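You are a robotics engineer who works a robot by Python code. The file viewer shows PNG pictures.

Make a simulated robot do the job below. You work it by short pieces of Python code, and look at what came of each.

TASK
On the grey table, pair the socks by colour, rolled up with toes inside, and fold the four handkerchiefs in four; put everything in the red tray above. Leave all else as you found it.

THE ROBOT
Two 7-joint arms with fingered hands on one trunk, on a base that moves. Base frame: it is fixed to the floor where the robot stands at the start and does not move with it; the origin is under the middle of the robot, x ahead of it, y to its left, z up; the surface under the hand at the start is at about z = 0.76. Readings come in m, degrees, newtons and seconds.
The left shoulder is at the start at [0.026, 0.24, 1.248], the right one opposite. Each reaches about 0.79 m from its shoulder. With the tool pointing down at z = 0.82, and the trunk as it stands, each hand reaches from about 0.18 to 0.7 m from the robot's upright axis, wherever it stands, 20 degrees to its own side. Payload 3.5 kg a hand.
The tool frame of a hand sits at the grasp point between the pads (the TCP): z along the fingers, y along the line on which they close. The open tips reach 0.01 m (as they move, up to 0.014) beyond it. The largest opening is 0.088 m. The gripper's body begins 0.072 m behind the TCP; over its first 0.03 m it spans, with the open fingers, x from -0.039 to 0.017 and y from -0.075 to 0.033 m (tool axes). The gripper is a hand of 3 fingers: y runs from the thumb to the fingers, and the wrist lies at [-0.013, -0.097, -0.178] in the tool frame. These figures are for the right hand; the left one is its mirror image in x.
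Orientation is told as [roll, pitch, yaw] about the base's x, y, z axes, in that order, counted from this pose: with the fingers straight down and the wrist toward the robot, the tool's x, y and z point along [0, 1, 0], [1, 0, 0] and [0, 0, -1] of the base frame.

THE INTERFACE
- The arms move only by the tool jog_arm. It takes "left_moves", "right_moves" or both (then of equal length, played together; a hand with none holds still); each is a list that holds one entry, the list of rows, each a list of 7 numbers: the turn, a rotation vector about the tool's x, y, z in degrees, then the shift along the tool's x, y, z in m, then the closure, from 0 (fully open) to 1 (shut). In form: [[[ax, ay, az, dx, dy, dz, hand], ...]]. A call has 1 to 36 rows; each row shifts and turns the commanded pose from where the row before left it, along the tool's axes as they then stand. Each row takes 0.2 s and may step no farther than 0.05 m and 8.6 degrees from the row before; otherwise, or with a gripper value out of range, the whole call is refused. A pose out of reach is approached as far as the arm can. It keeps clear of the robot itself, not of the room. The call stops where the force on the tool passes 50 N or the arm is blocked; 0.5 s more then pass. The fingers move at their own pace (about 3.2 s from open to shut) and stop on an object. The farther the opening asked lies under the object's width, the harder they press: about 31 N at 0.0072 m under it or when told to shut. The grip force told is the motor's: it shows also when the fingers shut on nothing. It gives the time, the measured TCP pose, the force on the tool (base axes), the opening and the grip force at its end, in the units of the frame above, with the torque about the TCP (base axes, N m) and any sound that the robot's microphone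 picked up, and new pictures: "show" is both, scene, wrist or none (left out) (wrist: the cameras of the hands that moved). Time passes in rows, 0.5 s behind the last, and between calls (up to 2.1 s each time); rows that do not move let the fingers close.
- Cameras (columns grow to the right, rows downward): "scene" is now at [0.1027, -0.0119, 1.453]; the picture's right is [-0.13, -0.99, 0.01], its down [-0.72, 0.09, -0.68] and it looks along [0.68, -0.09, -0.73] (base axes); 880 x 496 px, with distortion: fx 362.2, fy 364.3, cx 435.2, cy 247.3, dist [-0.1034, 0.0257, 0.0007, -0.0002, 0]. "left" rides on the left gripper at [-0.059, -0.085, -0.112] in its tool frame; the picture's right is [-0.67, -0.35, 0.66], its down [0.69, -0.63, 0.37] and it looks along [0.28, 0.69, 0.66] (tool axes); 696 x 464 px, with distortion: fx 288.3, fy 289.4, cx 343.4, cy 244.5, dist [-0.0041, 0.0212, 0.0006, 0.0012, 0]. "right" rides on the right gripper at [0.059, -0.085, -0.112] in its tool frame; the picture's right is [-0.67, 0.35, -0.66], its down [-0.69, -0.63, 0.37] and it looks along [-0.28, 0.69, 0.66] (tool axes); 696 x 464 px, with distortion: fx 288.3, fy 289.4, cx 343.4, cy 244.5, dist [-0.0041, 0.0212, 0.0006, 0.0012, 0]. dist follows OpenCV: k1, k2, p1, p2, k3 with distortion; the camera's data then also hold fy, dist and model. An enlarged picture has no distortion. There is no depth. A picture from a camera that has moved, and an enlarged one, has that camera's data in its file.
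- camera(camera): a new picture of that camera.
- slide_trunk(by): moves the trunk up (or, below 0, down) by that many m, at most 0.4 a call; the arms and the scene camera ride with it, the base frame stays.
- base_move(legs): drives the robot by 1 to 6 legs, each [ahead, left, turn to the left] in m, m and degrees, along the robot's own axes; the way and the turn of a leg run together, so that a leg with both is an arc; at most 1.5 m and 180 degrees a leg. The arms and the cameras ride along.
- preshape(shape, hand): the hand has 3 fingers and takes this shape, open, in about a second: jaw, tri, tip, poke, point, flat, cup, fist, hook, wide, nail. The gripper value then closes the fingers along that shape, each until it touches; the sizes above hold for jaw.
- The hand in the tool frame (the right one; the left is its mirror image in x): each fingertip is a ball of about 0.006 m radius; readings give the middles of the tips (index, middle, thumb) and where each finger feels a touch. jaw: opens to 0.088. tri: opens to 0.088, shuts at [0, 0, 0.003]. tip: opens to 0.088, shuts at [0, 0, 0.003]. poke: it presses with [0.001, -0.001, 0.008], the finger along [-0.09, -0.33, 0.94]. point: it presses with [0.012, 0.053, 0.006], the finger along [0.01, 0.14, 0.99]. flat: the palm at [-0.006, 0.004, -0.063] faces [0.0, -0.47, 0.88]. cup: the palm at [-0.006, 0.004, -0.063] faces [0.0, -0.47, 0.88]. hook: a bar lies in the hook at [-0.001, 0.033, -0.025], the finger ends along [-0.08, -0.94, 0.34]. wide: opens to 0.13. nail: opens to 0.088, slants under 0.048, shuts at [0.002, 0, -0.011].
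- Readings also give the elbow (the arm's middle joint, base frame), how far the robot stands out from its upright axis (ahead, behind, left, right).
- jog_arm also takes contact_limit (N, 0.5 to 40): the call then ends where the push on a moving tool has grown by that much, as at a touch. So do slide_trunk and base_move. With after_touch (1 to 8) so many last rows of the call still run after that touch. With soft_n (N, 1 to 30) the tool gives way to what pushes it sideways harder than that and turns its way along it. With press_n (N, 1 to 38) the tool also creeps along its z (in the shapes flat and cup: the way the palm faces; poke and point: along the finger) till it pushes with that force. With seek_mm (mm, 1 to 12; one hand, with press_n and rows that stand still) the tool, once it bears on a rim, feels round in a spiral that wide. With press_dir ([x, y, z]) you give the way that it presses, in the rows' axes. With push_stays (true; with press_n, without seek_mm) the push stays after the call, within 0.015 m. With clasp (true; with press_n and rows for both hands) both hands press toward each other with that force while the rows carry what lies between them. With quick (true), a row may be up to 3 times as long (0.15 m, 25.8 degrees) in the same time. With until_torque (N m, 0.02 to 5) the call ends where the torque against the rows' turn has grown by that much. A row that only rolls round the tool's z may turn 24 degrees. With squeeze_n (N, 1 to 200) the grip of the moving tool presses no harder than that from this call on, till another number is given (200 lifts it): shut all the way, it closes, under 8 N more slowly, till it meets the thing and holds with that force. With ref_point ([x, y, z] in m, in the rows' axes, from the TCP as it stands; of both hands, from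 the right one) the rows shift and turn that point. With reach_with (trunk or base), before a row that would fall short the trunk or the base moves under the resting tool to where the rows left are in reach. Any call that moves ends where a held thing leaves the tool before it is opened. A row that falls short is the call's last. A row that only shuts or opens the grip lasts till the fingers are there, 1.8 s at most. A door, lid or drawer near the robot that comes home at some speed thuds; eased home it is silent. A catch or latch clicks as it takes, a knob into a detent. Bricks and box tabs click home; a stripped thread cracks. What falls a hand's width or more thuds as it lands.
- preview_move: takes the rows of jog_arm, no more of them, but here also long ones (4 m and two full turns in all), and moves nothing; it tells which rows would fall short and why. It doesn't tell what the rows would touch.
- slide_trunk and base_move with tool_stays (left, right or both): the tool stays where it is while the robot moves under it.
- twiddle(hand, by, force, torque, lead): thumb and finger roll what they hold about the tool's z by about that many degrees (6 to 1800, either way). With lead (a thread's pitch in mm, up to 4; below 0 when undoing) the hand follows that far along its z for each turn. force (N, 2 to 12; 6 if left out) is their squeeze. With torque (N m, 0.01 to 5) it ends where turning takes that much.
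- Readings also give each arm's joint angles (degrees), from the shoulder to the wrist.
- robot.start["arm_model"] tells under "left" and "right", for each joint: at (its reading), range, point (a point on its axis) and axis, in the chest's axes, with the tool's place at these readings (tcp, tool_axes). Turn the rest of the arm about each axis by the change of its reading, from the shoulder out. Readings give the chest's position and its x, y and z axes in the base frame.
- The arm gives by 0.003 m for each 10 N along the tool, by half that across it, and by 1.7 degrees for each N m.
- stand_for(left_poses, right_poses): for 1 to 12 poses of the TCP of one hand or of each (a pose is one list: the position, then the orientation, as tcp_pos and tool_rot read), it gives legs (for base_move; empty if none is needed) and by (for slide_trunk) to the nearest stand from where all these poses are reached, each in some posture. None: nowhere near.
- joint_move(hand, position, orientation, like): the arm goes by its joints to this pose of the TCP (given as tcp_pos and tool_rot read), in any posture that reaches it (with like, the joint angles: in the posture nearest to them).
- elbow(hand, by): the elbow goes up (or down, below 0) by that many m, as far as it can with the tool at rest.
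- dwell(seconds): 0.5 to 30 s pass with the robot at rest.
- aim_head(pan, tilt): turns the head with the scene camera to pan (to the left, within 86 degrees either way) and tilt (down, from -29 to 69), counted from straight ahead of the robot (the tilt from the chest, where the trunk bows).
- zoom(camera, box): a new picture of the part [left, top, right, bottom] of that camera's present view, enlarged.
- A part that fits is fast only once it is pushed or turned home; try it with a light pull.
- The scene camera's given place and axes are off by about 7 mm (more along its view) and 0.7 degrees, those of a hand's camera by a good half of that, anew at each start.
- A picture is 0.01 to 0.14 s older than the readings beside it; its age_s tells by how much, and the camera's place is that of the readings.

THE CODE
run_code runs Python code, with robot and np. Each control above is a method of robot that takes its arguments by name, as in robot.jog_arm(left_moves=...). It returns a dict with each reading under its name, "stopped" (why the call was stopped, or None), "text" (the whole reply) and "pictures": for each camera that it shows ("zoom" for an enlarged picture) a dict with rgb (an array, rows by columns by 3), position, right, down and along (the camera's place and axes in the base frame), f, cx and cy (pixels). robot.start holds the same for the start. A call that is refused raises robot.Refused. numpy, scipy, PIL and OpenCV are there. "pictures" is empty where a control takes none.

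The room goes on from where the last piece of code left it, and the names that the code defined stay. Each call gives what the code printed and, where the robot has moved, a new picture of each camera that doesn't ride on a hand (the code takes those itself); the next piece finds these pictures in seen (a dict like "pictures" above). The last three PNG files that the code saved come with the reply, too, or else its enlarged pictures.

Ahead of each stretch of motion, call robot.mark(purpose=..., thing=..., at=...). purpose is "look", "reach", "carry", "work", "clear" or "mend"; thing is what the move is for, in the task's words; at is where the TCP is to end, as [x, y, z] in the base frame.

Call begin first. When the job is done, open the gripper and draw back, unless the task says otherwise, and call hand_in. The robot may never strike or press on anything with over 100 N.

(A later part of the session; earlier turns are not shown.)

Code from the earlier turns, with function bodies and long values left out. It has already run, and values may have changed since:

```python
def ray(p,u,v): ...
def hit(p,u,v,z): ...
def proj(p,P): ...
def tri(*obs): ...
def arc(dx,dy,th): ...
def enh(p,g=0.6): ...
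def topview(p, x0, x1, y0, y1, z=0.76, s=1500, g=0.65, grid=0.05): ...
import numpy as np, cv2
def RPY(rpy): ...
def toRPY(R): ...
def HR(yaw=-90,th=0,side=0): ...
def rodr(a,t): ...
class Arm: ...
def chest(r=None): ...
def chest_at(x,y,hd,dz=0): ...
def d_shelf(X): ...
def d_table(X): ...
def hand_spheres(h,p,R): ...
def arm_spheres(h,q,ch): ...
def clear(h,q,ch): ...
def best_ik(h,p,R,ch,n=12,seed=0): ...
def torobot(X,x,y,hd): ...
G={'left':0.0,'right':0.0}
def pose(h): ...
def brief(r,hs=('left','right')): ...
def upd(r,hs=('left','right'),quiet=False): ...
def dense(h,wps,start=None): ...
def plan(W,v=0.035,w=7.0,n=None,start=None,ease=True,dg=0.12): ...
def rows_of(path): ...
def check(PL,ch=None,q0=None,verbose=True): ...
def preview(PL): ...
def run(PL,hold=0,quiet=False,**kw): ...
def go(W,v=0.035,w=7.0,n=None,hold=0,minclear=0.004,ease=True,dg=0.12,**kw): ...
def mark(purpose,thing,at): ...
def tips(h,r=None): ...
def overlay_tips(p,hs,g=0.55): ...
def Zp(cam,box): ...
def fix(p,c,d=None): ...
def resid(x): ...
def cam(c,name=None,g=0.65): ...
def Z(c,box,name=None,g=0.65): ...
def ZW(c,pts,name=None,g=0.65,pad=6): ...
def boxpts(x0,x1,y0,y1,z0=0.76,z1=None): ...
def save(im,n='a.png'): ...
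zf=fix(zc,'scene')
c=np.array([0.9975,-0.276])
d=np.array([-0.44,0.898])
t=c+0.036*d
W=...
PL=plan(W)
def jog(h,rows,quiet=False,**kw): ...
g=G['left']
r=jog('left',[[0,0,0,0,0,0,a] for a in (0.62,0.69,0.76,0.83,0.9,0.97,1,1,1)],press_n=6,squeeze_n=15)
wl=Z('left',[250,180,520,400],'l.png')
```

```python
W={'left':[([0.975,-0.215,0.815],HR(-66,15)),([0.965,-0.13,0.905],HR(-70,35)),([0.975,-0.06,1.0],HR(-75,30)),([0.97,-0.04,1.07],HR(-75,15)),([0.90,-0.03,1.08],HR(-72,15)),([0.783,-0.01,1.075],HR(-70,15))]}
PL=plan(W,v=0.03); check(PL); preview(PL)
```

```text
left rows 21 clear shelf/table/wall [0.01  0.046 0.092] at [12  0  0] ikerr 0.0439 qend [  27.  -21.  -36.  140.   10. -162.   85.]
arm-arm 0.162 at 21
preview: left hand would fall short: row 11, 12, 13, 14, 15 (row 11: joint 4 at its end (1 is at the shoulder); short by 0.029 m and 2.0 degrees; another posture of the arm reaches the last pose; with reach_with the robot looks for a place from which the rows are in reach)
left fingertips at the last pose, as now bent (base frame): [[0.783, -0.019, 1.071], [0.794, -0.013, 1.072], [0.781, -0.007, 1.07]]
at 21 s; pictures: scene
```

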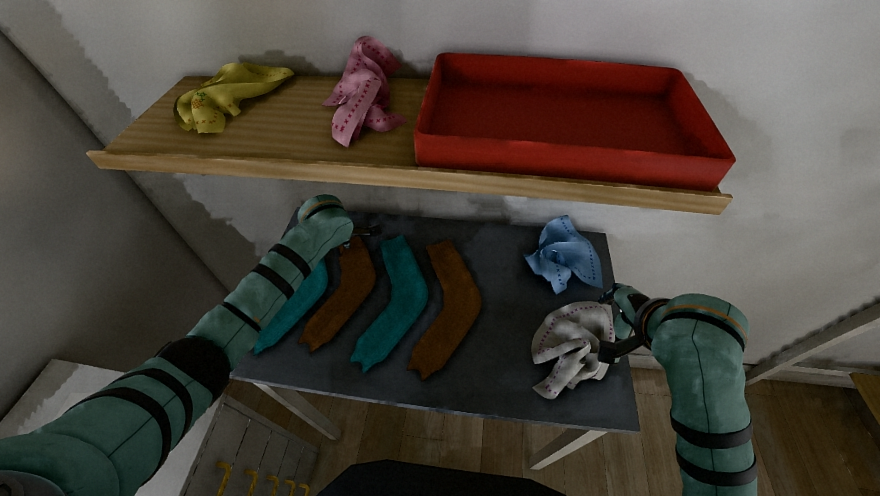

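```python
W={'left':[([0.97,-0.215,0.815],HR(-65,14)),([0.945,-0.135,0.90],HR(-63,30)),([0.93,-0.065,0.99],HR(-60,24)),([0.915,-0.04,1.065],HR(-60,12)),([0.86,-0.03,1.085],HR(-64,12)),([0.79,-0.02,1.08],HR(-70,15))]}
PL=plan(W,v=0.03); check(PL); tx=preview(PL)
if 'every row' in tx:
    mark("carry","brown sock",[0.79,-0.02,1.08])
    r=go(W,v=0.03,hold=3)
    wl=cam('left','l.png'); wr=cam('right','r.png')
```

```text
left rows 19 clear shelf/table/wall [0.039 0.046 0.092] at [12  0  0] ikerr 0.0133 qend [  30.  -21.  -32.  139.   12. -162.   83.]
arm-arm 0.169 at 19
preview: left hand would fall short: row 12, 13, 14 (row 12: the arm would meet the robot's body; short by 0.014 m and 2.0 degrees; another posture of the arm reaches the last pose; with reach_with the robot looks for a place from which the rows are in reach)
left fingertips at the last pose, as now bent (base frame): [[0.79, -0.03, 1.076], [0.801, -0.023, 1.077], [0.788, -0.017, 1.075]]
at 21 s; pictures: scene
```

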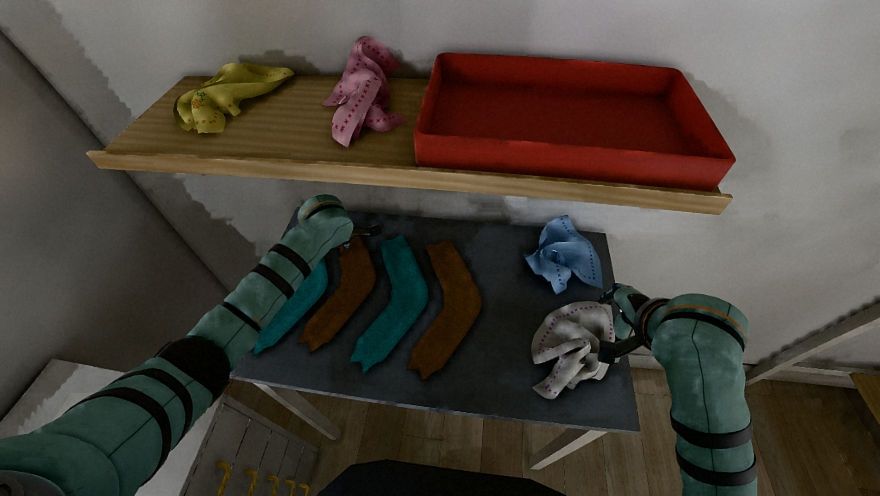

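```python
mark("carry","brown sock",[0.79,-0.02,1.08])
r=upd(robot.base_move(legs=[[-0.045,0,0]],tool_stays='left')); print(r['robot x, y, heading'])
W={'left':[([0.97,-0.215,0.815],HR(-65,14)),([0.95,-0.135,0.90],HR(-65,32)),([0.945,-0.065,0.99],HR(-65,30)),([0.93,-0.04,1.065],HR(-65,22)),([0.87,-0.025,1.085],HR(-67,22)),([0.79,-0.015,1.08],HR(-70,25))]}
PL=plan(W,v=0.03); check(PL); tx=preview(PL)
if 'every row' in tx:
    r=go(W,v=0.03,hold=3)
    wl=cam('left','l.png'); wr=cam('right','r.png')
```

```text
L p [0.9821, -0.2458, 0.771] rot [0.0, -0.1, -64.0] F [-0.1, 0.8, 7.1] w 0.0039 gf 15.3 q [44.8, 23.3, -23.0, 56.3, 27.3, -71.8, 70.7]
R p [0.4855, -0.0079, 0.8752] rot [0.1, 0.1, -90.0] F [0.8, 1.0, 0.1] w 0.0877 gf 0.0 q [6.8, 14.4, -8.0, 132.2, 44.4, -116.3, 55.9]
[0.6997, 0.3916, -89.9]
left rows 19 clear shelf/table/wall [0.048 0.046 0.09 ] at [10  0  0] ikerr 0.0039 qend [  29.  -19.  -31.  135.   -7. -138.   67.]
arm-arm 0.158 at 19
preview: every row is in reach
left fingertips at the last pose, as now bent (base frame): [[0.788, -0.024, 1.08], [0.801, -0.016, 1.08], [0.789, -0.012, 1.077]]
L p [0.7913, -0.0151, 1.0798] rot [0.1, -24.9, -70.1] F [1.5, -2.0, -2.0] w 0.0026 gf 15.3 q [36.1, -9.2, -33.4, 135.8, 22.2, -164.0, 96.1]
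  > left joints allow a turn about the tool's z of: [50.0, 0.0]
at 29 s; pictures: scene, l.png, r.png
```

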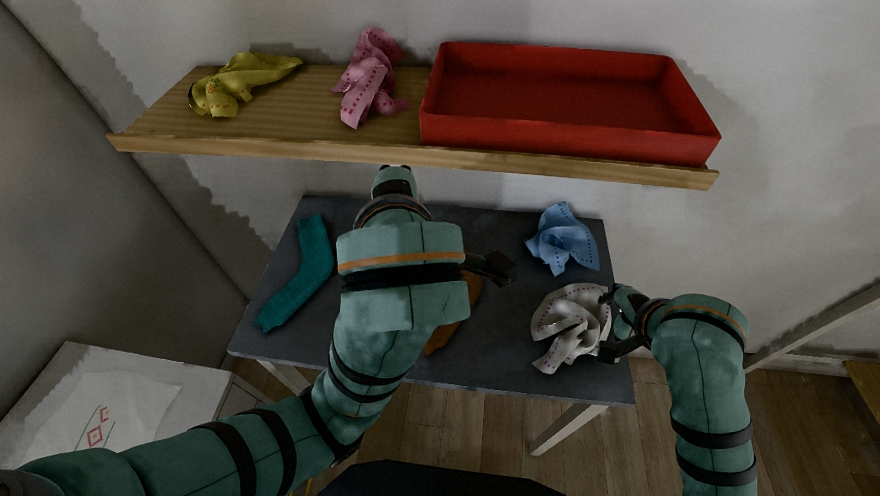

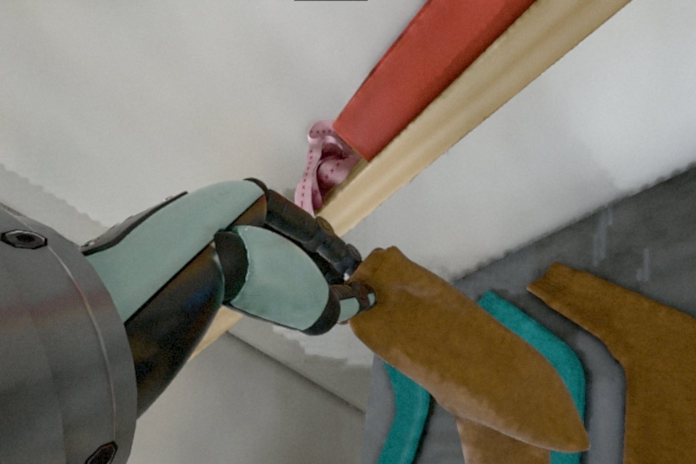

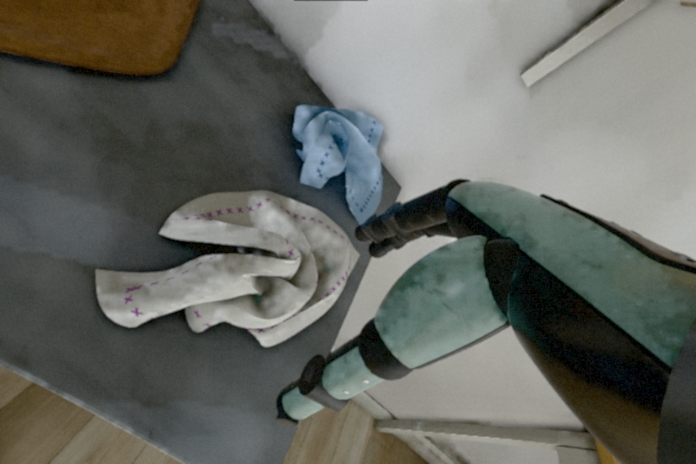

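```python
def camat(h,p,R):
    c=cam_ref[h]; p0_,R0_=pose_ref[h]; M=R@R0_.T
    q={k:v for k,v in c.items() if k!='rgb'}; q['position']=np.array(p)+M@(c['position']-p0_)
    for k in('right','down','along'): q[k]=M@c[k]
    return q
cam_ref={'left':wl,'right':wr}; pose_ref={h:pose(h) for h in('left','right')}
pts=[[0.80,0.0,0.77],[0.80,-0.01,0.92],[0.78,-0.28,0.76],[0.80,0.06,0.76]]
for p,yaw,th in [([0.58,0,0.9],-35,15),([0.56,-0.02,0.88],-45,10),([0.56,-0.02,0.88],-55,20),([0.55,0.0,0.86],-40,25),([0.55,0.02,0.86],-50,25)]:
    print(p,yaw,th,proj(camat('right',p,HR(yaw,th)),pts).round(0).tolist())
print(proj(wl,pts))
```

```text
[0.58, 0, 0.9] -35 15 [[209.0, 168.0], [305.0, 67.0], [360.0, 251.0], [144.0, 146.0]]
[0.56, -0.02, 0.88] -45 10 [[170.0, 104.0], [266.0, -49.0], [350.0, 194.0], [80.0, 76.0]]
[0.56, -0.02, 0.88] -55 20 [[84.0, 107.0], [194.0, -65.0], [299.0, 193.0], [-62.0, 68.0]]
[0.55, 0.0, 0.86] -40 25 [[183.0, 140.0], [287.0, 29.0], [334.0, 236.0], [108.0, 110.0]]
[0.55, 0.02, 0.86] -50 25 [[159.0, 127.0], [267.0, 3.0], [317.0, 212.0], [72.0, 98.0]]
[[640.1815 534.9295]
 [519.038  432.3473]
 [543.4473 273.393 ]
 [744.7563 722.5562]]
at 29 s; pictures: none, as the robot has not moved
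```

```python
mark("look","brown sock's toe over its mate",[0.56,0.01,0.87])
W={'right':[([0.56,0.01,0.87],HR(-42,22))]}
PL=plan(W); check(PL); tx=preview(PL)
r=go(W,hold=1)
wr=cam('right','r.png'); wl=cam('left','l.png')
```

```text
right rows 10 clear shelf/table/wall [0.129 0.124 0.324] at [ 0 10  0] ikerr 0.0000 qend [  0.  34. -15. 128.  66. -60.  -2.]
arm-arm 0.161 at 0
preview: every row is in reach
right fingertips at the last pose, as now bent (base frame): [[0.598, -0.016, 0.888], [0.59, -0.028, 0.887], [0.526, 0.042, 0.852]]
R p [0.5604, 0.0113, 0.8717] rot [-0.1, -22.0, -41.9] F [1.1, 0.8, 0.8] w 0.0877 gf 0.1 q [-0.4, 33.6, -14.5, 128.7, 65.7, -61.5, -1.9]
  > right joints allow a turn about the tool's z of: [60.0, -320.0]
at 34 s; pictures: scene, r.png, l.png
```

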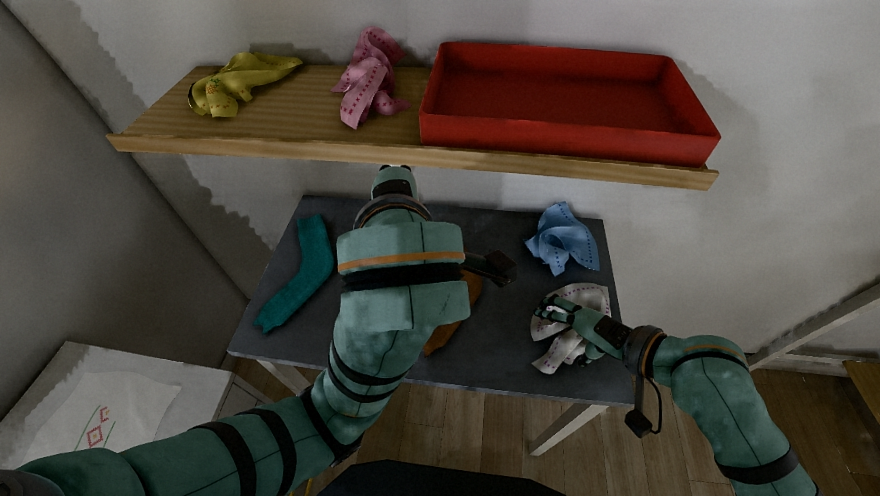

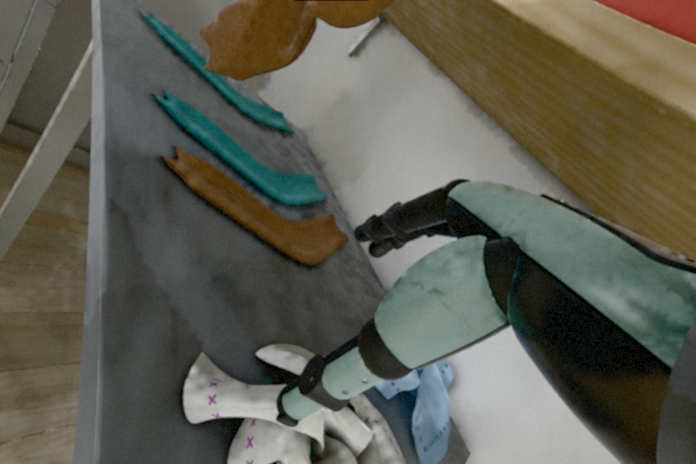

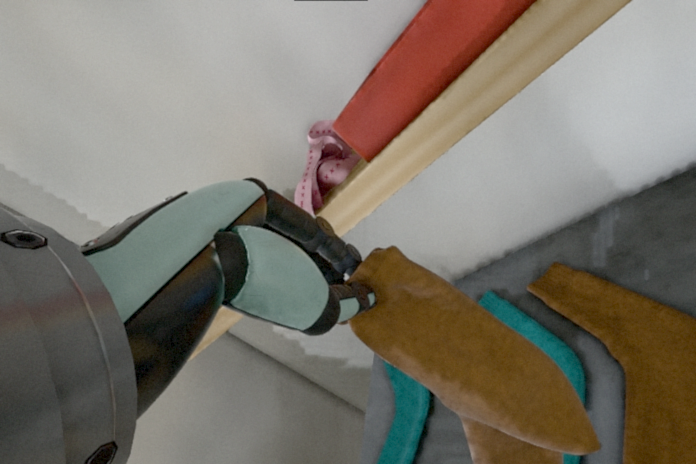

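```python
a=Z('right',[120,0,420,200],'z1.png'); b=Z('left',[320,220,696,464],'z2.png'); c=Z('scene',[330,220,530,380],'z3.png')
for px in [(201,31),(205,67),(300,50),(360,25)]:
    o,d=ray(wr,*px); print(px,[ (o+d*(x-o[0])/d[0]).round(3).tolist() for x in (0.74,0.79,0.84)])
for px in [(599,449),(460,415),(520,464)]:
    o,d=ray(wl,*px); print(px,[ (o+d*(z-o[2])/d[2]).round(3).tolist() for z in (1.0,0.95,0.9)])
```

```text
(201, 31) [[0.74, 0.064, 0.885], [0.79, 0.049, 0.873], [0.84, 0.033, 0.861]]
(205, 67) [[0.74, 0.051, 0.868], [0.79, 0.033, 0.853], [0.84, 0.015, 0.837]]
(300, 50) [[0.74, 0.009, 0.923], [0.79, -0.018, 0.919], [0.84, -0.046, 0.915]]
(360, 25) [[0.74, -0.014, 0.966], [0.79, -0.046, 0.972], [0.84, -0.078, 0.978]]
(599, 449) [[0.737, 0.03, 1.0], [0.751, 0.012, 0.95], [0.765, -0.006, 0.9]]
(460, 415) [[0.791, 0.012, 1.0], [0.824, -0.012, 0.95], [0.856, -0.036, 0.9]]
(520, 464) [[0.766, 0.034, 1.0], [0.79, 0.017, 0.95], [0.814, 0.0, 0.9]]
at 34 s; pictures: z1.png, z2.png, z3.png
```

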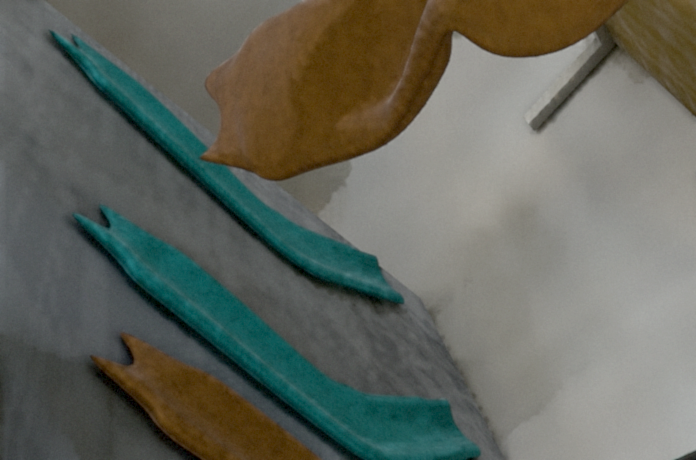

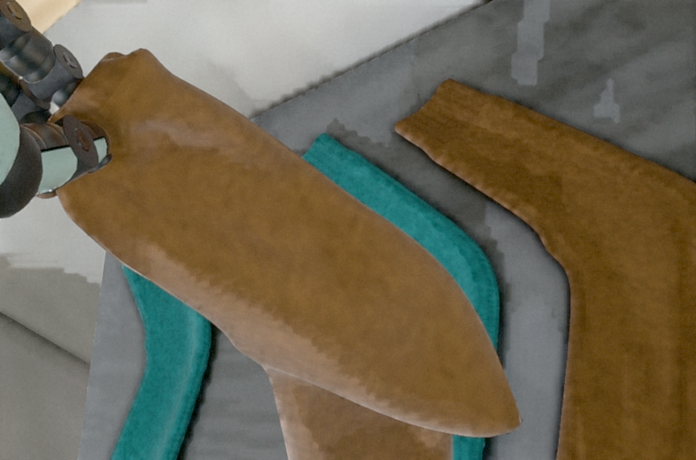

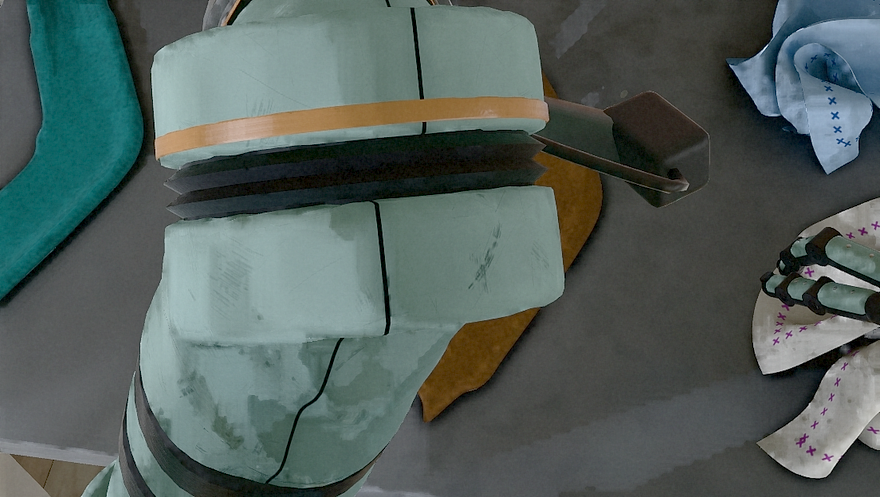

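```python
pa=pose('left')[0]; aa=a
mark("carry","brown sock",[0.755,-0.02,1.02])
r=go({'left':[([0.755,-0.02,1.02],None)]},v=0.02,hold=4)
pb=pose('left')[0]
wr=cam('right','r.png'); a2=Z('right',[120,0,420,220],'z1.png'); wl=cam('left','l.png')
```

```text
L p [0.7548, -0.0196, 1.0196] rot [0.1, -24.9, -70.1] F [-0.2, -2.8, -2.2] w 0.0026 gf 15.0 q [33.1, -1.9, -44.1, 128.3, 21.5, -157.5, 109.4]
  > left joints allow a turn about the tool's z of: [360.0, -10.0]
at 36 s; pictures: scene, r.png, z1.png, l.png
```

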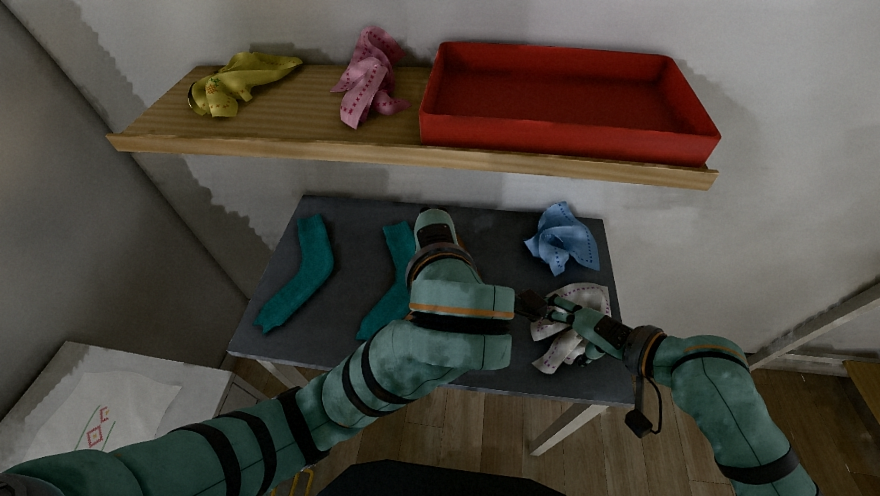

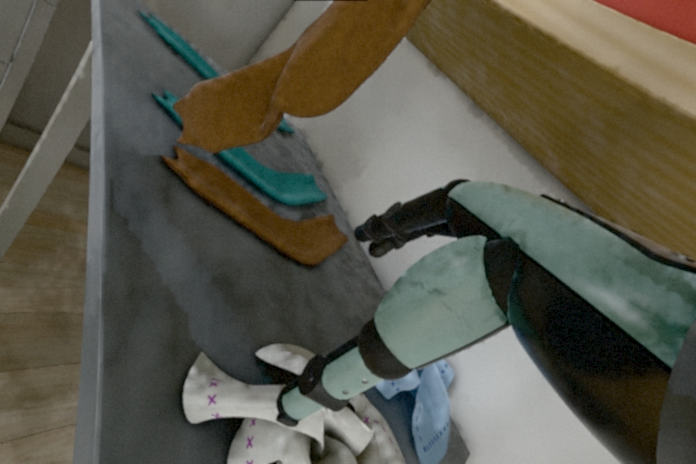

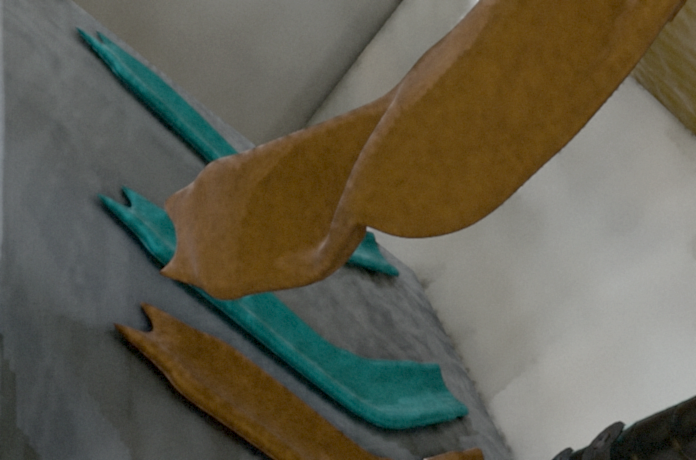

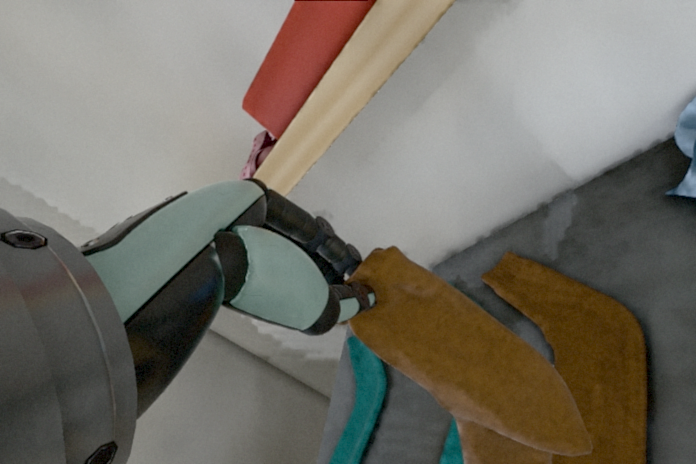

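```python
def shifted(p,d):
    q=dict(p); q['position']=p['position']+d; return q
As=shifted(aa,pb-pa)
print('tip1',tri((As,200,157),(a2,161,271)))
print('tip2',tri((As,205,82),(a2,165,205)))
print('junction',tri((As,453,31),(a2,366,227)))
print('heel',tri((a2,420,237),(wl,591,451)),tri((a2,345,195),(wl,591,451)))
print('B2 tips',hit(a2,115,325,0.765),hit(a2,142,306,0.765))
```

```text
tip1 (array([0.8294, 0.001 , 0.7678]), [0.0014, 0.0014])
tip2 (array([0.8534, 0.008 , 0.7902]), [0.0015, 0.0015])
junction (array([0.7113, 0.0082, 0.8859]), [0.0, 0.0])
heel (array([0.7114, 0.0019, 0.8956]), [0.01, 0.01]) (array([0.7206, 0.0116, 0.8877]), [0.0041, 0.0041])
B2 tips [0.7705 0.0284 0.765 ] [0.7946 0.0143 0.765 ]
at 36 s; pictures: none, as the robot has not moved
```

```python
mark("carry","brown sock",[0.715,-0.10,0.90])
W={'left':[([0.70,-0.002,1.022],HR(-68,25)),([0.697,-0.012,0.99],HR(-67,27)),([0.703,-0.05,0.945],HR(-66,32)),([0.718,-0.10,0.90],HR(-65,33))]}
PL=plan(W,v=0.018); check(PL); tx=preview(PL)
r=go(W,v=0.018,hold=2)
wr=cam('right','r.png'); wl=cam('left','l.png')
```

```text
left rows 14 clear shelf/table/wall [0.084 0.141 0.271] at [10 14 14] ikerr 0.0001 qend [  43.    7.  -60.   95.   13. -133.  130.]
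arm-arm 0.016 at 12
preview: left hand would fall short: row 4 (row 4: the arm would meet the robot's body; short by 0.006 m and 1.0 degrees; another posture of the arm reaches the last pose; with reach_with the robot looks for a place from which the rows are in reach)
left fingertips at the last pose, as now bent (base frame): [[0.716, -0.11, 0.902], [0.728, -0.1, 0.901], [0.716, -0.098, 0.898]]
L p [0.7066, -0.0033, 1.0219] rot [-0.3, -24.7, -68.3] F [-0.3, -1.1, -2.1] w 0.0026 gf 14.8 q [34.1, -10.3, -49.0, 121.1, 19.6, -163.5, 117.0]
  > left hand out of reach, approached as far as the arm can: row 4 (row 4: the arm would meet the robot's body; short by 0.006 m and 1.0 degrees)
  > left joints allow a turn about the tool's z of: [360.0, 0.0]
at 39 s; pictures: scene, r.png, l.png
```

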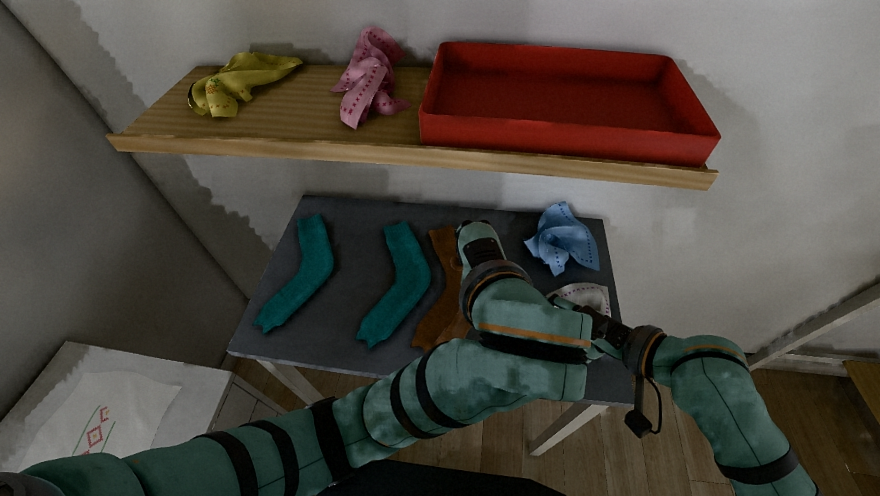

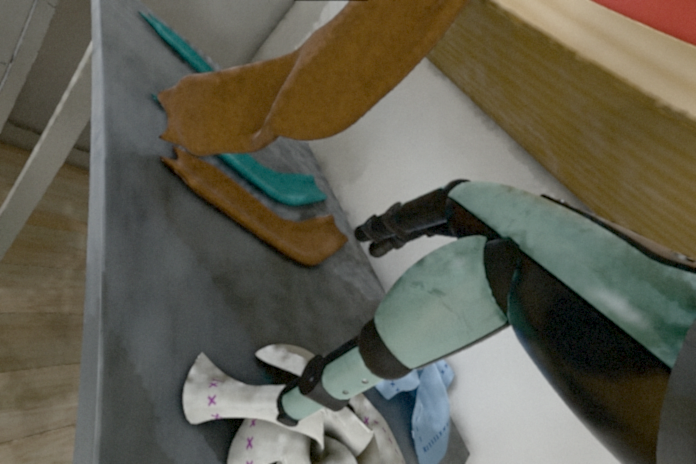

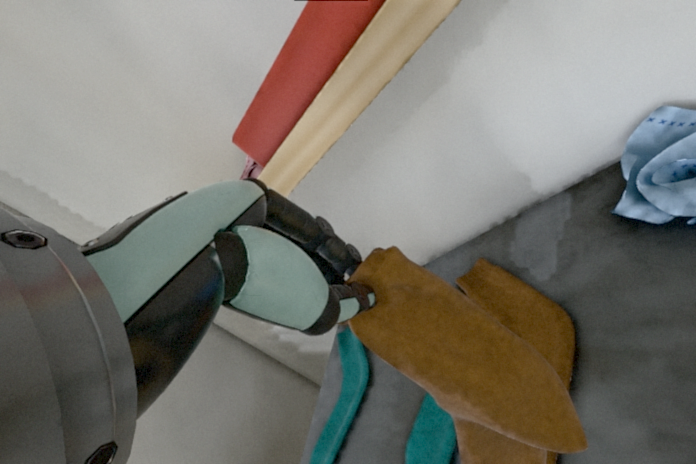

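```python
zs=Z('scene',[385,295,475,365],'z1.png'); a3=Z('right',[130,50,310,200],'z2.png')
```

```text
at 42 s; pictures: z1.png, z2.png
```

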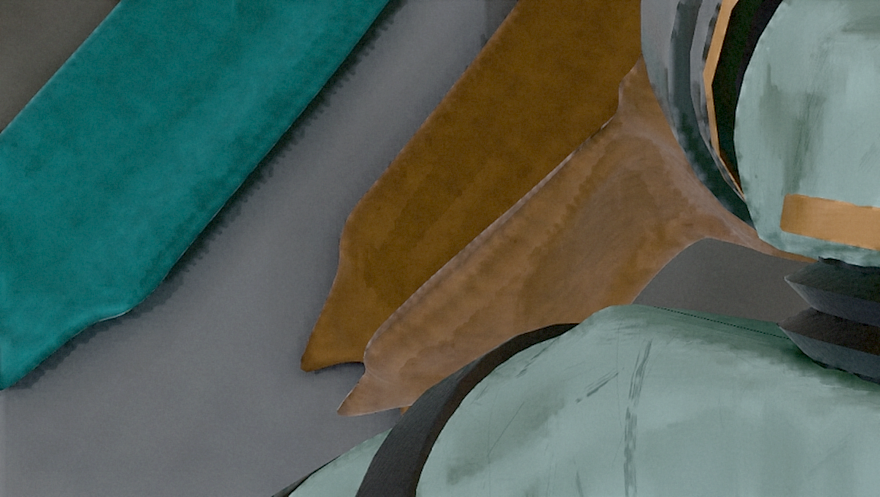

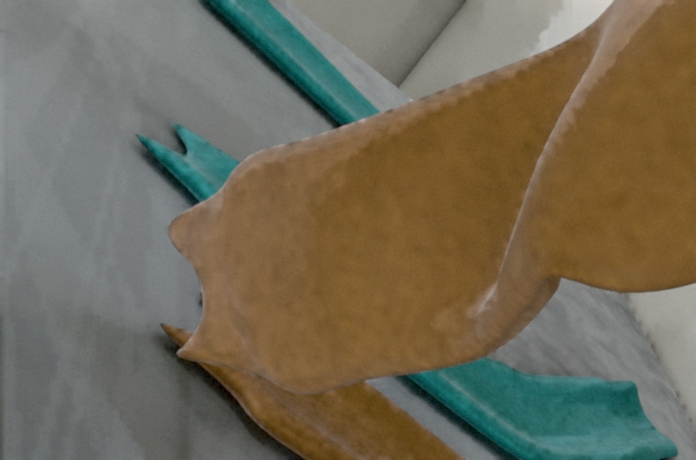

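```python
print('upper tip',tri((zs,337,412),(a3,168,233)), tri((zs,337,412),(a3,178,353)))
print('B2 tip',tri((zs,301,371),(a3,190,333)),hit(zs,301,371,0.765))
W={'left':[([0.702,-0.015,0.995],HR(-69,27)),([0.705,-0.055,0.945],HR(-67,32)),([0.718,-0.10,0.90],HR(-65,33))],
   'right':[([0.545,0.012,0.868],None),([0.53,0.014,0.865],None),([0.525,0.015,0.865],None)]}
PL=plan(W,v=0.018); check(PL); tx=preview(PL)
```

```text
upper tip (array([0.7885, 0.0335, 0.785 ]), [0.0014, 0.0014]) (array([0.7938, 0.0124, 0.741 ]), [0.0022, 0.0022])
B2 tip (array([0.8052, 0.006 , 0.7434]), [0.0002, 0.0002]) [0.8019 0.0146 0.765 ]
left rows 11 clear shelf/table/wall [0.081 0.141 0.271] at [ 6 11 11] ikerr 0.0001 qend [  44.    8.  -60.   95.   15. -134.  132.]
right rows 11 clear shelf/table/wall [0.158 0.119 0.357] at [0 5 0] ikerr 0.0001 qend [ -4.  39. -11. 127.  73. -57.  -9.]
arm-arm 0.052 at 8
preview: every row is in reach
left fingertips at the last pose, as now bent (base frame): [[0.716, -0.109, 0.902], [0.729, -0.1, 0.901], [0.716, -0.098, 0.898]]
right fingertips at the last pose, as now bent (base frame): [[0.563, -0.013, 0.881], [0.554, -0.024, 0.88], [0.491, 0.045, 0.845]]
at 43 s; pictures: scene
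```

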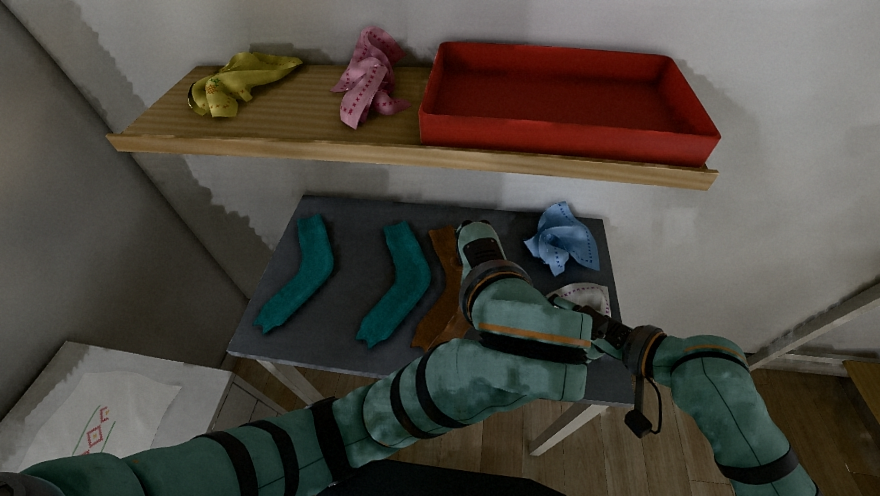

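```python
def go(W,v=0.035,w=7.0,n=None,hold=0,minclear=0.004,ease=True,dg=0.12,force=False,**kw):
    PL=plan(W,v,w,n,ease=ease,dg=dg); res=check(PL,verbose=False)
    for h,(c,e,q) in res.items():
        if c.min()<minclear: check(PL); raise RuntimeError('too close: %s %s'%(h,c))
    tx=robot.preview_move(**{h+'_moves':[rows_of(PL[h])[:36]] for h in PL})['text']
    if 'every row' not in tx and not force: check(PL); raise RuntimeError(tx)
    return run(PL,hold,**kw)
r=go(W,v=0.018,hold=2)
wr=cam('right','r.png'); wl=cam('left','l.png'); zs=Z('scene',[360,220,520,370],'z1.png')
```

```text
L p [0.7188, -0.1001, 0.901] rot [0.5, -33.5, -65.4] F [0.7, -2.0, -1.9] w 0.0026 gf 15.0 q [45.3, 8.7, -62.1, 96.0, 18.0, -136.7, 134.5]
R p [0.5255, 0.0149, 0.8648] rot [-0.1, -22.0, -41.9] F [-0.2, 0.2, 0.3] w 0.0877 gf 0.1 q [-3.7, 38.8, -11.0, 127.2, 72.6, -56.6, -8.8]
  > left joints allow a turn about the tool's z of: [130.0, -30.0]
  > right joints allow a turn about the tool's z of: [60.0, -240.0]
at 46 s; pictures: scene, r.png, l.png, z1.png
```

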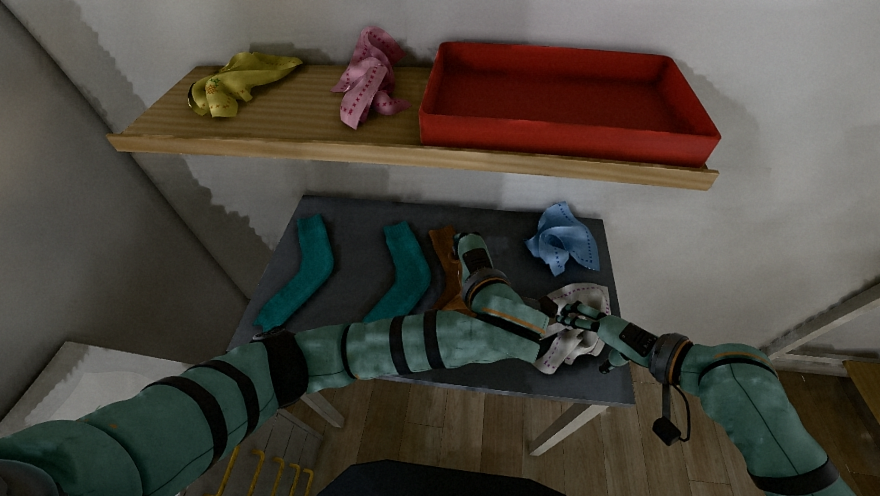

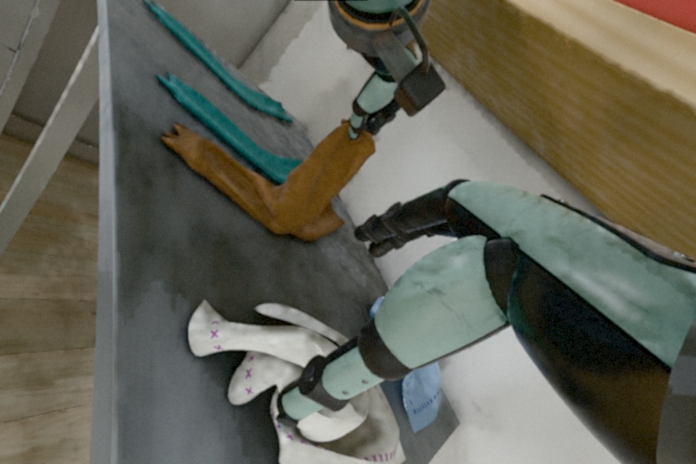

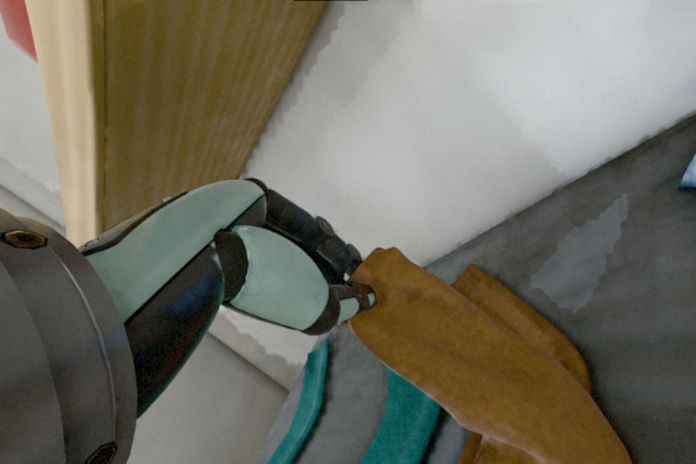

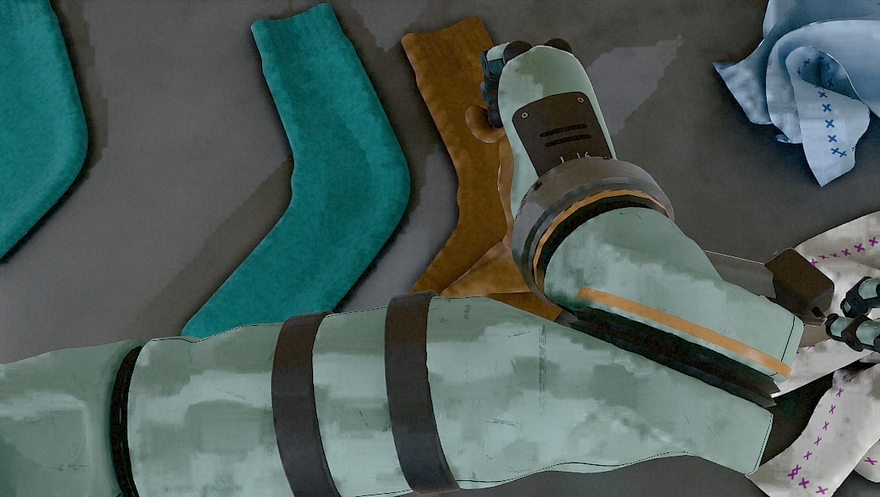

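```python
a=Z('right',[140,90,400,265],'z1.png')
mark("carry","brown sock",[0.766,-0.228,0.778])
W={'left':[([0.742,-0.16,0.855],HR(-64,25)),([0.76,-0.21,0.805],HR(-64,10)),([0.766,-0.228,0.778],HR(-64,0))]}
r=go(W,v=0.018,hold=2)
a=Z('right',[140,90,400,265],'z2.png'); wl=cam('left','l.png')
```

```text
L p [0.7651, -0.2278, 0.7774] rot [-0.2, 0.1, -64.0] F [0.5, -0.9, -2.1] w 0.0026 gf 15.2 q [62.9, 10.1, -59.0, 47.1, 41.2, -81.3, 106.0]
  > left joints allow a turn about the tool's z of: [60.0, -20.0]
at 49 s; pictures: scene, z1.png, z2.png, l.png
```

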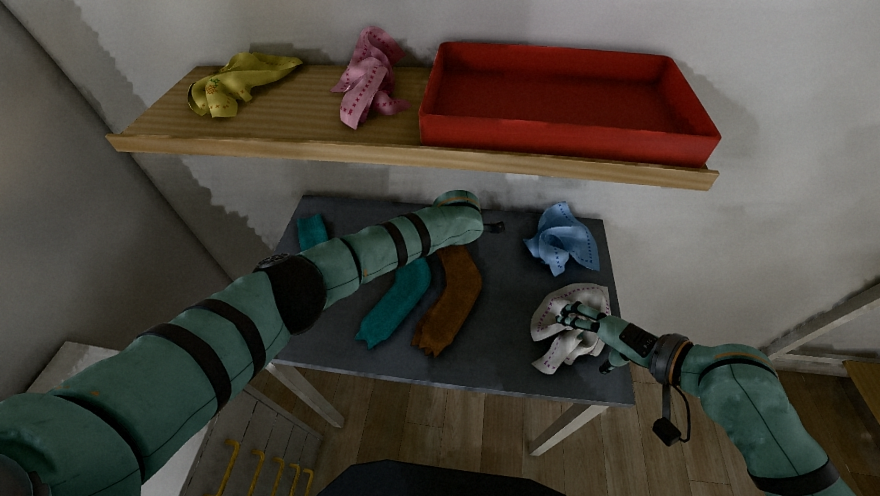

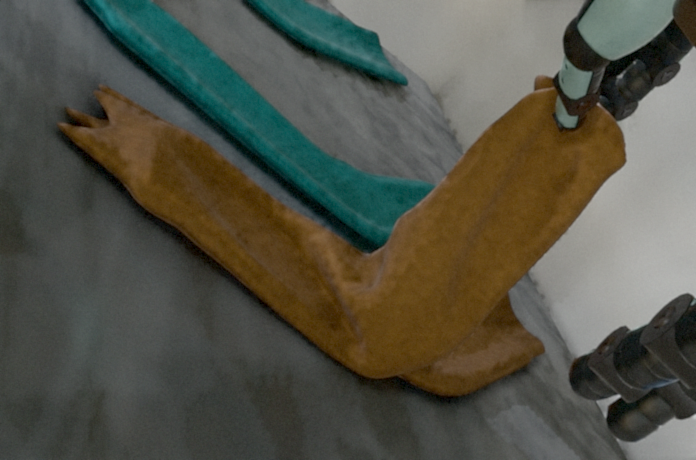

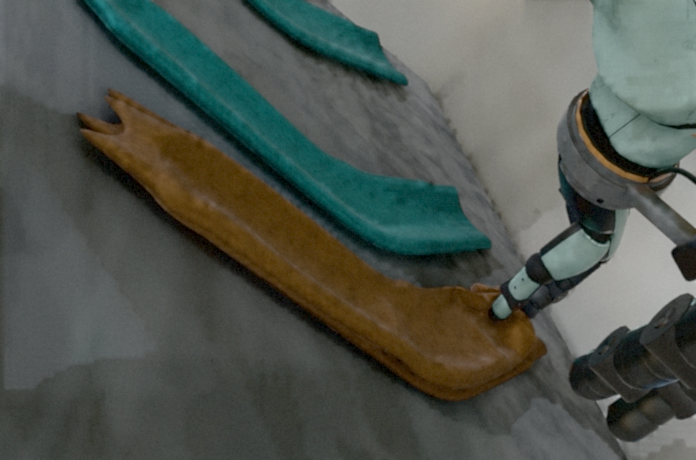

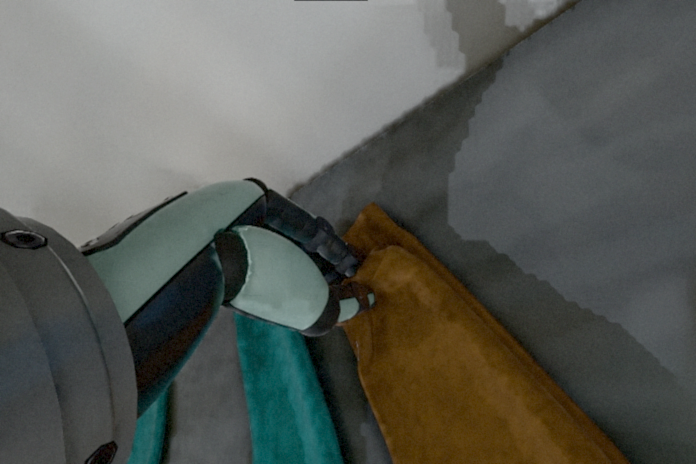

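```python
mark("clear","brown sock",[0.775,-0.245,0.80])
r=go({'left':[([0.769,-0.234,0.779],None,0.8),([0.775,-0.245,0.785],None,0.55),([0.785,-0.245,0.808],None,0.55)]},dg=0.07,v=0.02,ease=False)
c=np.array([1.1025,-0.2755]); t=c+0.036*np.array([-0.44,0.898])
mark("reach","teal sock",[t[0],t[1],0.785])
r=go({'left':[([0.90,-0.24,0.818],None),([t[0]-0.015,t[1],0.812],None),([t[0],t[1],0.787],None)]},hold=1)
zs=Z('scene',[340,205,520,370],'z1.png'); wl=cam('left'); save(overlay_tips(wl,['left']),'l.png'); a=Z('right',[140,90,400,265],'z2.png')
```

```text
L p [0.7856, -0.2451, 0.8085] rot [-0.3, 0.1, -64.0] F [-0.4, -2.7, -2.3] w 0.0388 gf 0.0 q [64.3, 13.7, -55.9, 50.2, 43.8, -83.9, 102.9]
  > left joints allow a turn about the tool's z of: [90.0, -20.0]
L p [1.0864, -0.2433, 0.7864] rot [-0.3, 0.1, -64.0] F [0.4, -1.8, -0.9] w 0.0389 gf 0.1 q [51.3, 45.2, -50.9, 55.4, 51.7, -57.4, 72.3]
  > left joints allow a turn about the tool's z of: [30.0, -50.0]
at 55 s; pictures: scene, z1.png, l.png, z2.png
```

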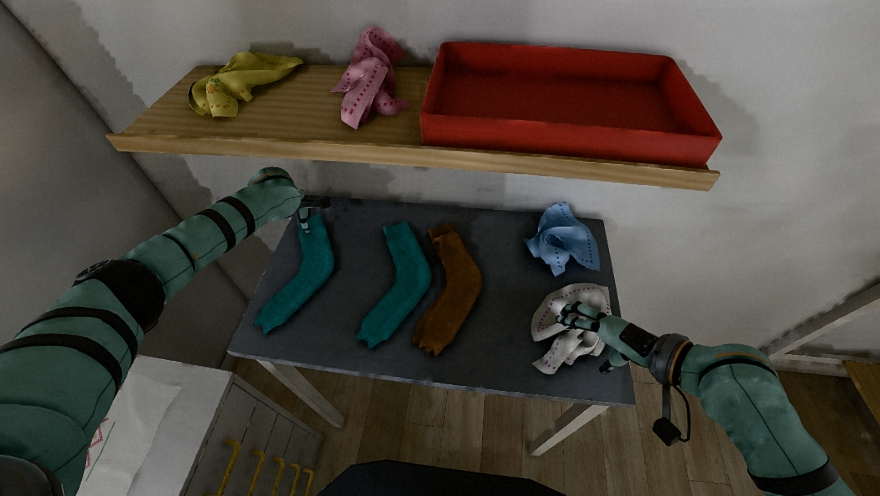

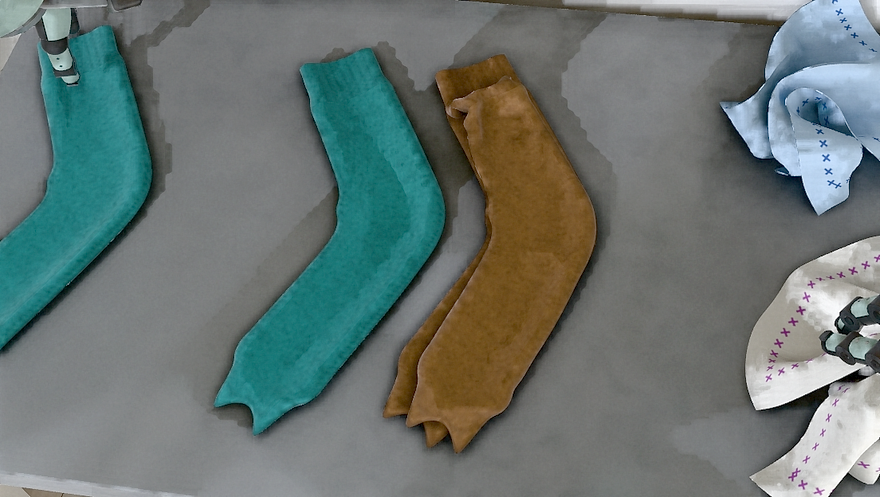

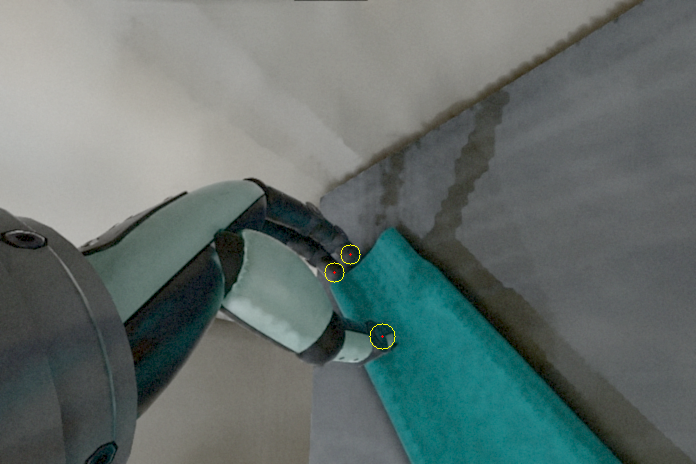

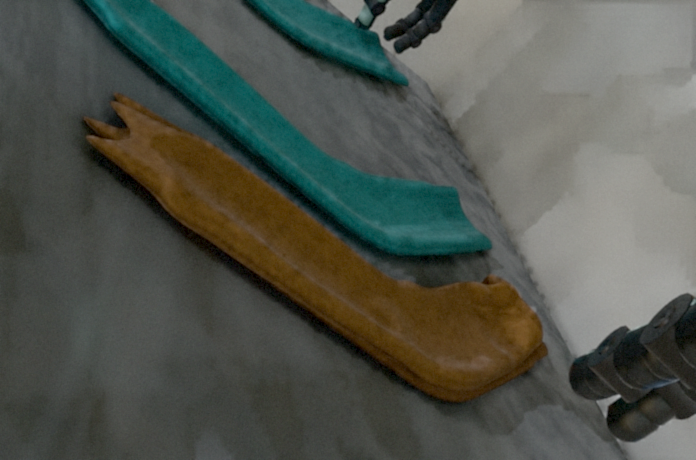

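```python
def pinch(h,down,g0,press=6,sq=15,step=0.07,g1=1.0,quiet=False,**kw):
    n=max(1,int(np.ceil(down/0.008)))
    rows=[[0,0,0,0,0,down/n,g0]]*n+[[0,0,0,0,0,0,g0]]*4
    rows+=[[0,0,0,0,0,0,min(g1,a)] for a in np.arange(g0+step,g1+step,step)]+[[0,0,0,0,0,0,g1]]*2
    return jog(h,rows,press_n=press,squeeze_n=sq,quiet=quiet,**kw)
mark("reach","teal sock",[t[0],t[1],0.771])
r=pinch('left',0.011,0.6)
wl=Z('left',[250,180,520,400],'z1.png')
if r['left_gripper_width']>0.002:
    mark("carry","teal sock",[0.815,-0.008,1.024])
    W={'left':[([1.075,-0.215,0.815],HR(-65,14)),([1.05,-0.135,0.90],HR(-66,32)),([1.02,-0.06,0.99],HR(-68,30)),([0.99,-0.035,1.05],HR(-68,24)),([0.90,-0.02,1.055],HR(-68,24)),([0.818,-0.008,1.026],HR(-68,25))]}
    r=go(W,v=0.03,hold=4)
    zs=Z('scene',[340,290,470,375],'z2.png'); a3=Z('right',[130,20,340,190],'z3.png')
```

```text
L p [1.0848, -0.2435, 0.7699] rot [-0.4, -0.2, -64.0] F [-1.5, -2.2, 7.0] w 0.0095 gf 15.1 q [51.1, 42.7, -51.3, 51.0, 49.8, -53.7, 70.8]
  > left joints allow a turn about the tool's z of: [20.0, -40.0]
left rows 20 clear shelf/table/wall [0.051 0.045 0.093] at [9 0 0] ikerr 0.0217 qend [  12.  -19.  -33.  137.  -21. -114.   55.]
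arm-arm 0.220 at 20
Traceback (most recent call last):
  File "code35", line 13, in <module>
    r=go(W,v=0.03,hold=4)
  File "code32", line 7, in go
    if 'every row' not in tx and not force: check(PL); raise RuntimeError(tx)
                                                       ^^^^^^^^^^^^^^^^^^^^^^
RuntimeError: left hand would fall short: row 12, 13, 14, 15, 17 (row 12: joint 4 at its end (1 is at the shoulder); short by 0.006 m and 0.0 degrees; another posture of the arm reaches the last pose; with reach_with the robot looks for a place from which the rows are in reach)
left fingertips at the last pose, as now bent (base frame): [[0.819, -0.018, 1.025], [0.831, -0.013, 1.026], [0.818, -0.006, 1.022]]
at 59 s; pictures: scene, z1.png
```

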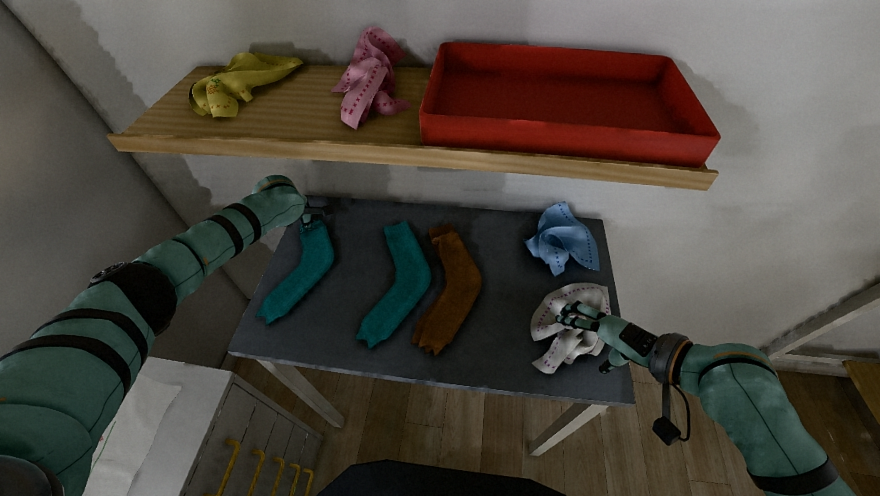

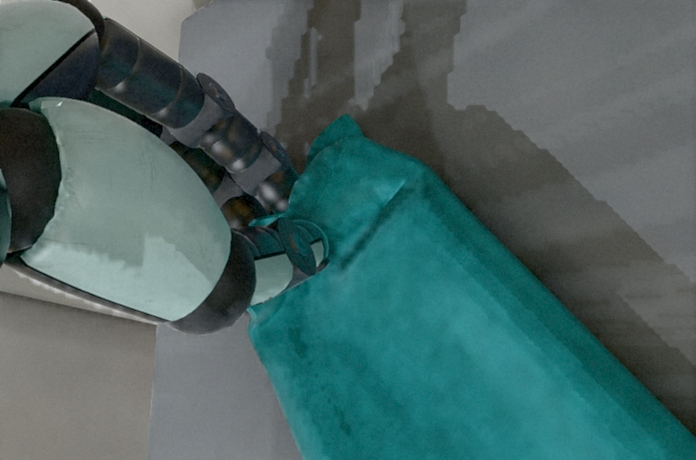

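```python
W={'left':[([1.075,-0.215,0.815],HR(-65,14)),([1.05,-0.135,0.90],HR(-66,30)),([1.02,-0.07,0.985],HR(-68,24)),([0.99,-0.05,1.045],HR(-68,15)),([0.90,-0.04,1.05],HR(-68,16)),([0.818,-0.012,1.026],HR(-68,22))]}
check(plan(W,v=0.03))
r=go(W,v=0.03,hold=4)
zs=Z('scene',[340,290,470,375],'z2.png'); a3=Z('right',[130,20,340,190],'z3.png')
```

```text
left rows 20 clear shelf/table/wall [0.039 0.045 0.093] at [11  0  0] ikerr 0.0359 qend [  88.   53.  -80.  140.   92. -139.  170.]
arm-arm 0.251 at 20
L p [0.8195, -0.0127, 1.0232] rot [0.2, -21.7, -68.1] F [0.3, -1.0, -1.6] w 0.006 gf 14.7 q [27.0, -0.9, -34.2, 137.6, 20.3, -154.3, 96.3]
  > left joints allow a turn about the tool's z of: [30.0, -10.0]
at 65 s; pictures: scene, z2.png, z3.png
```

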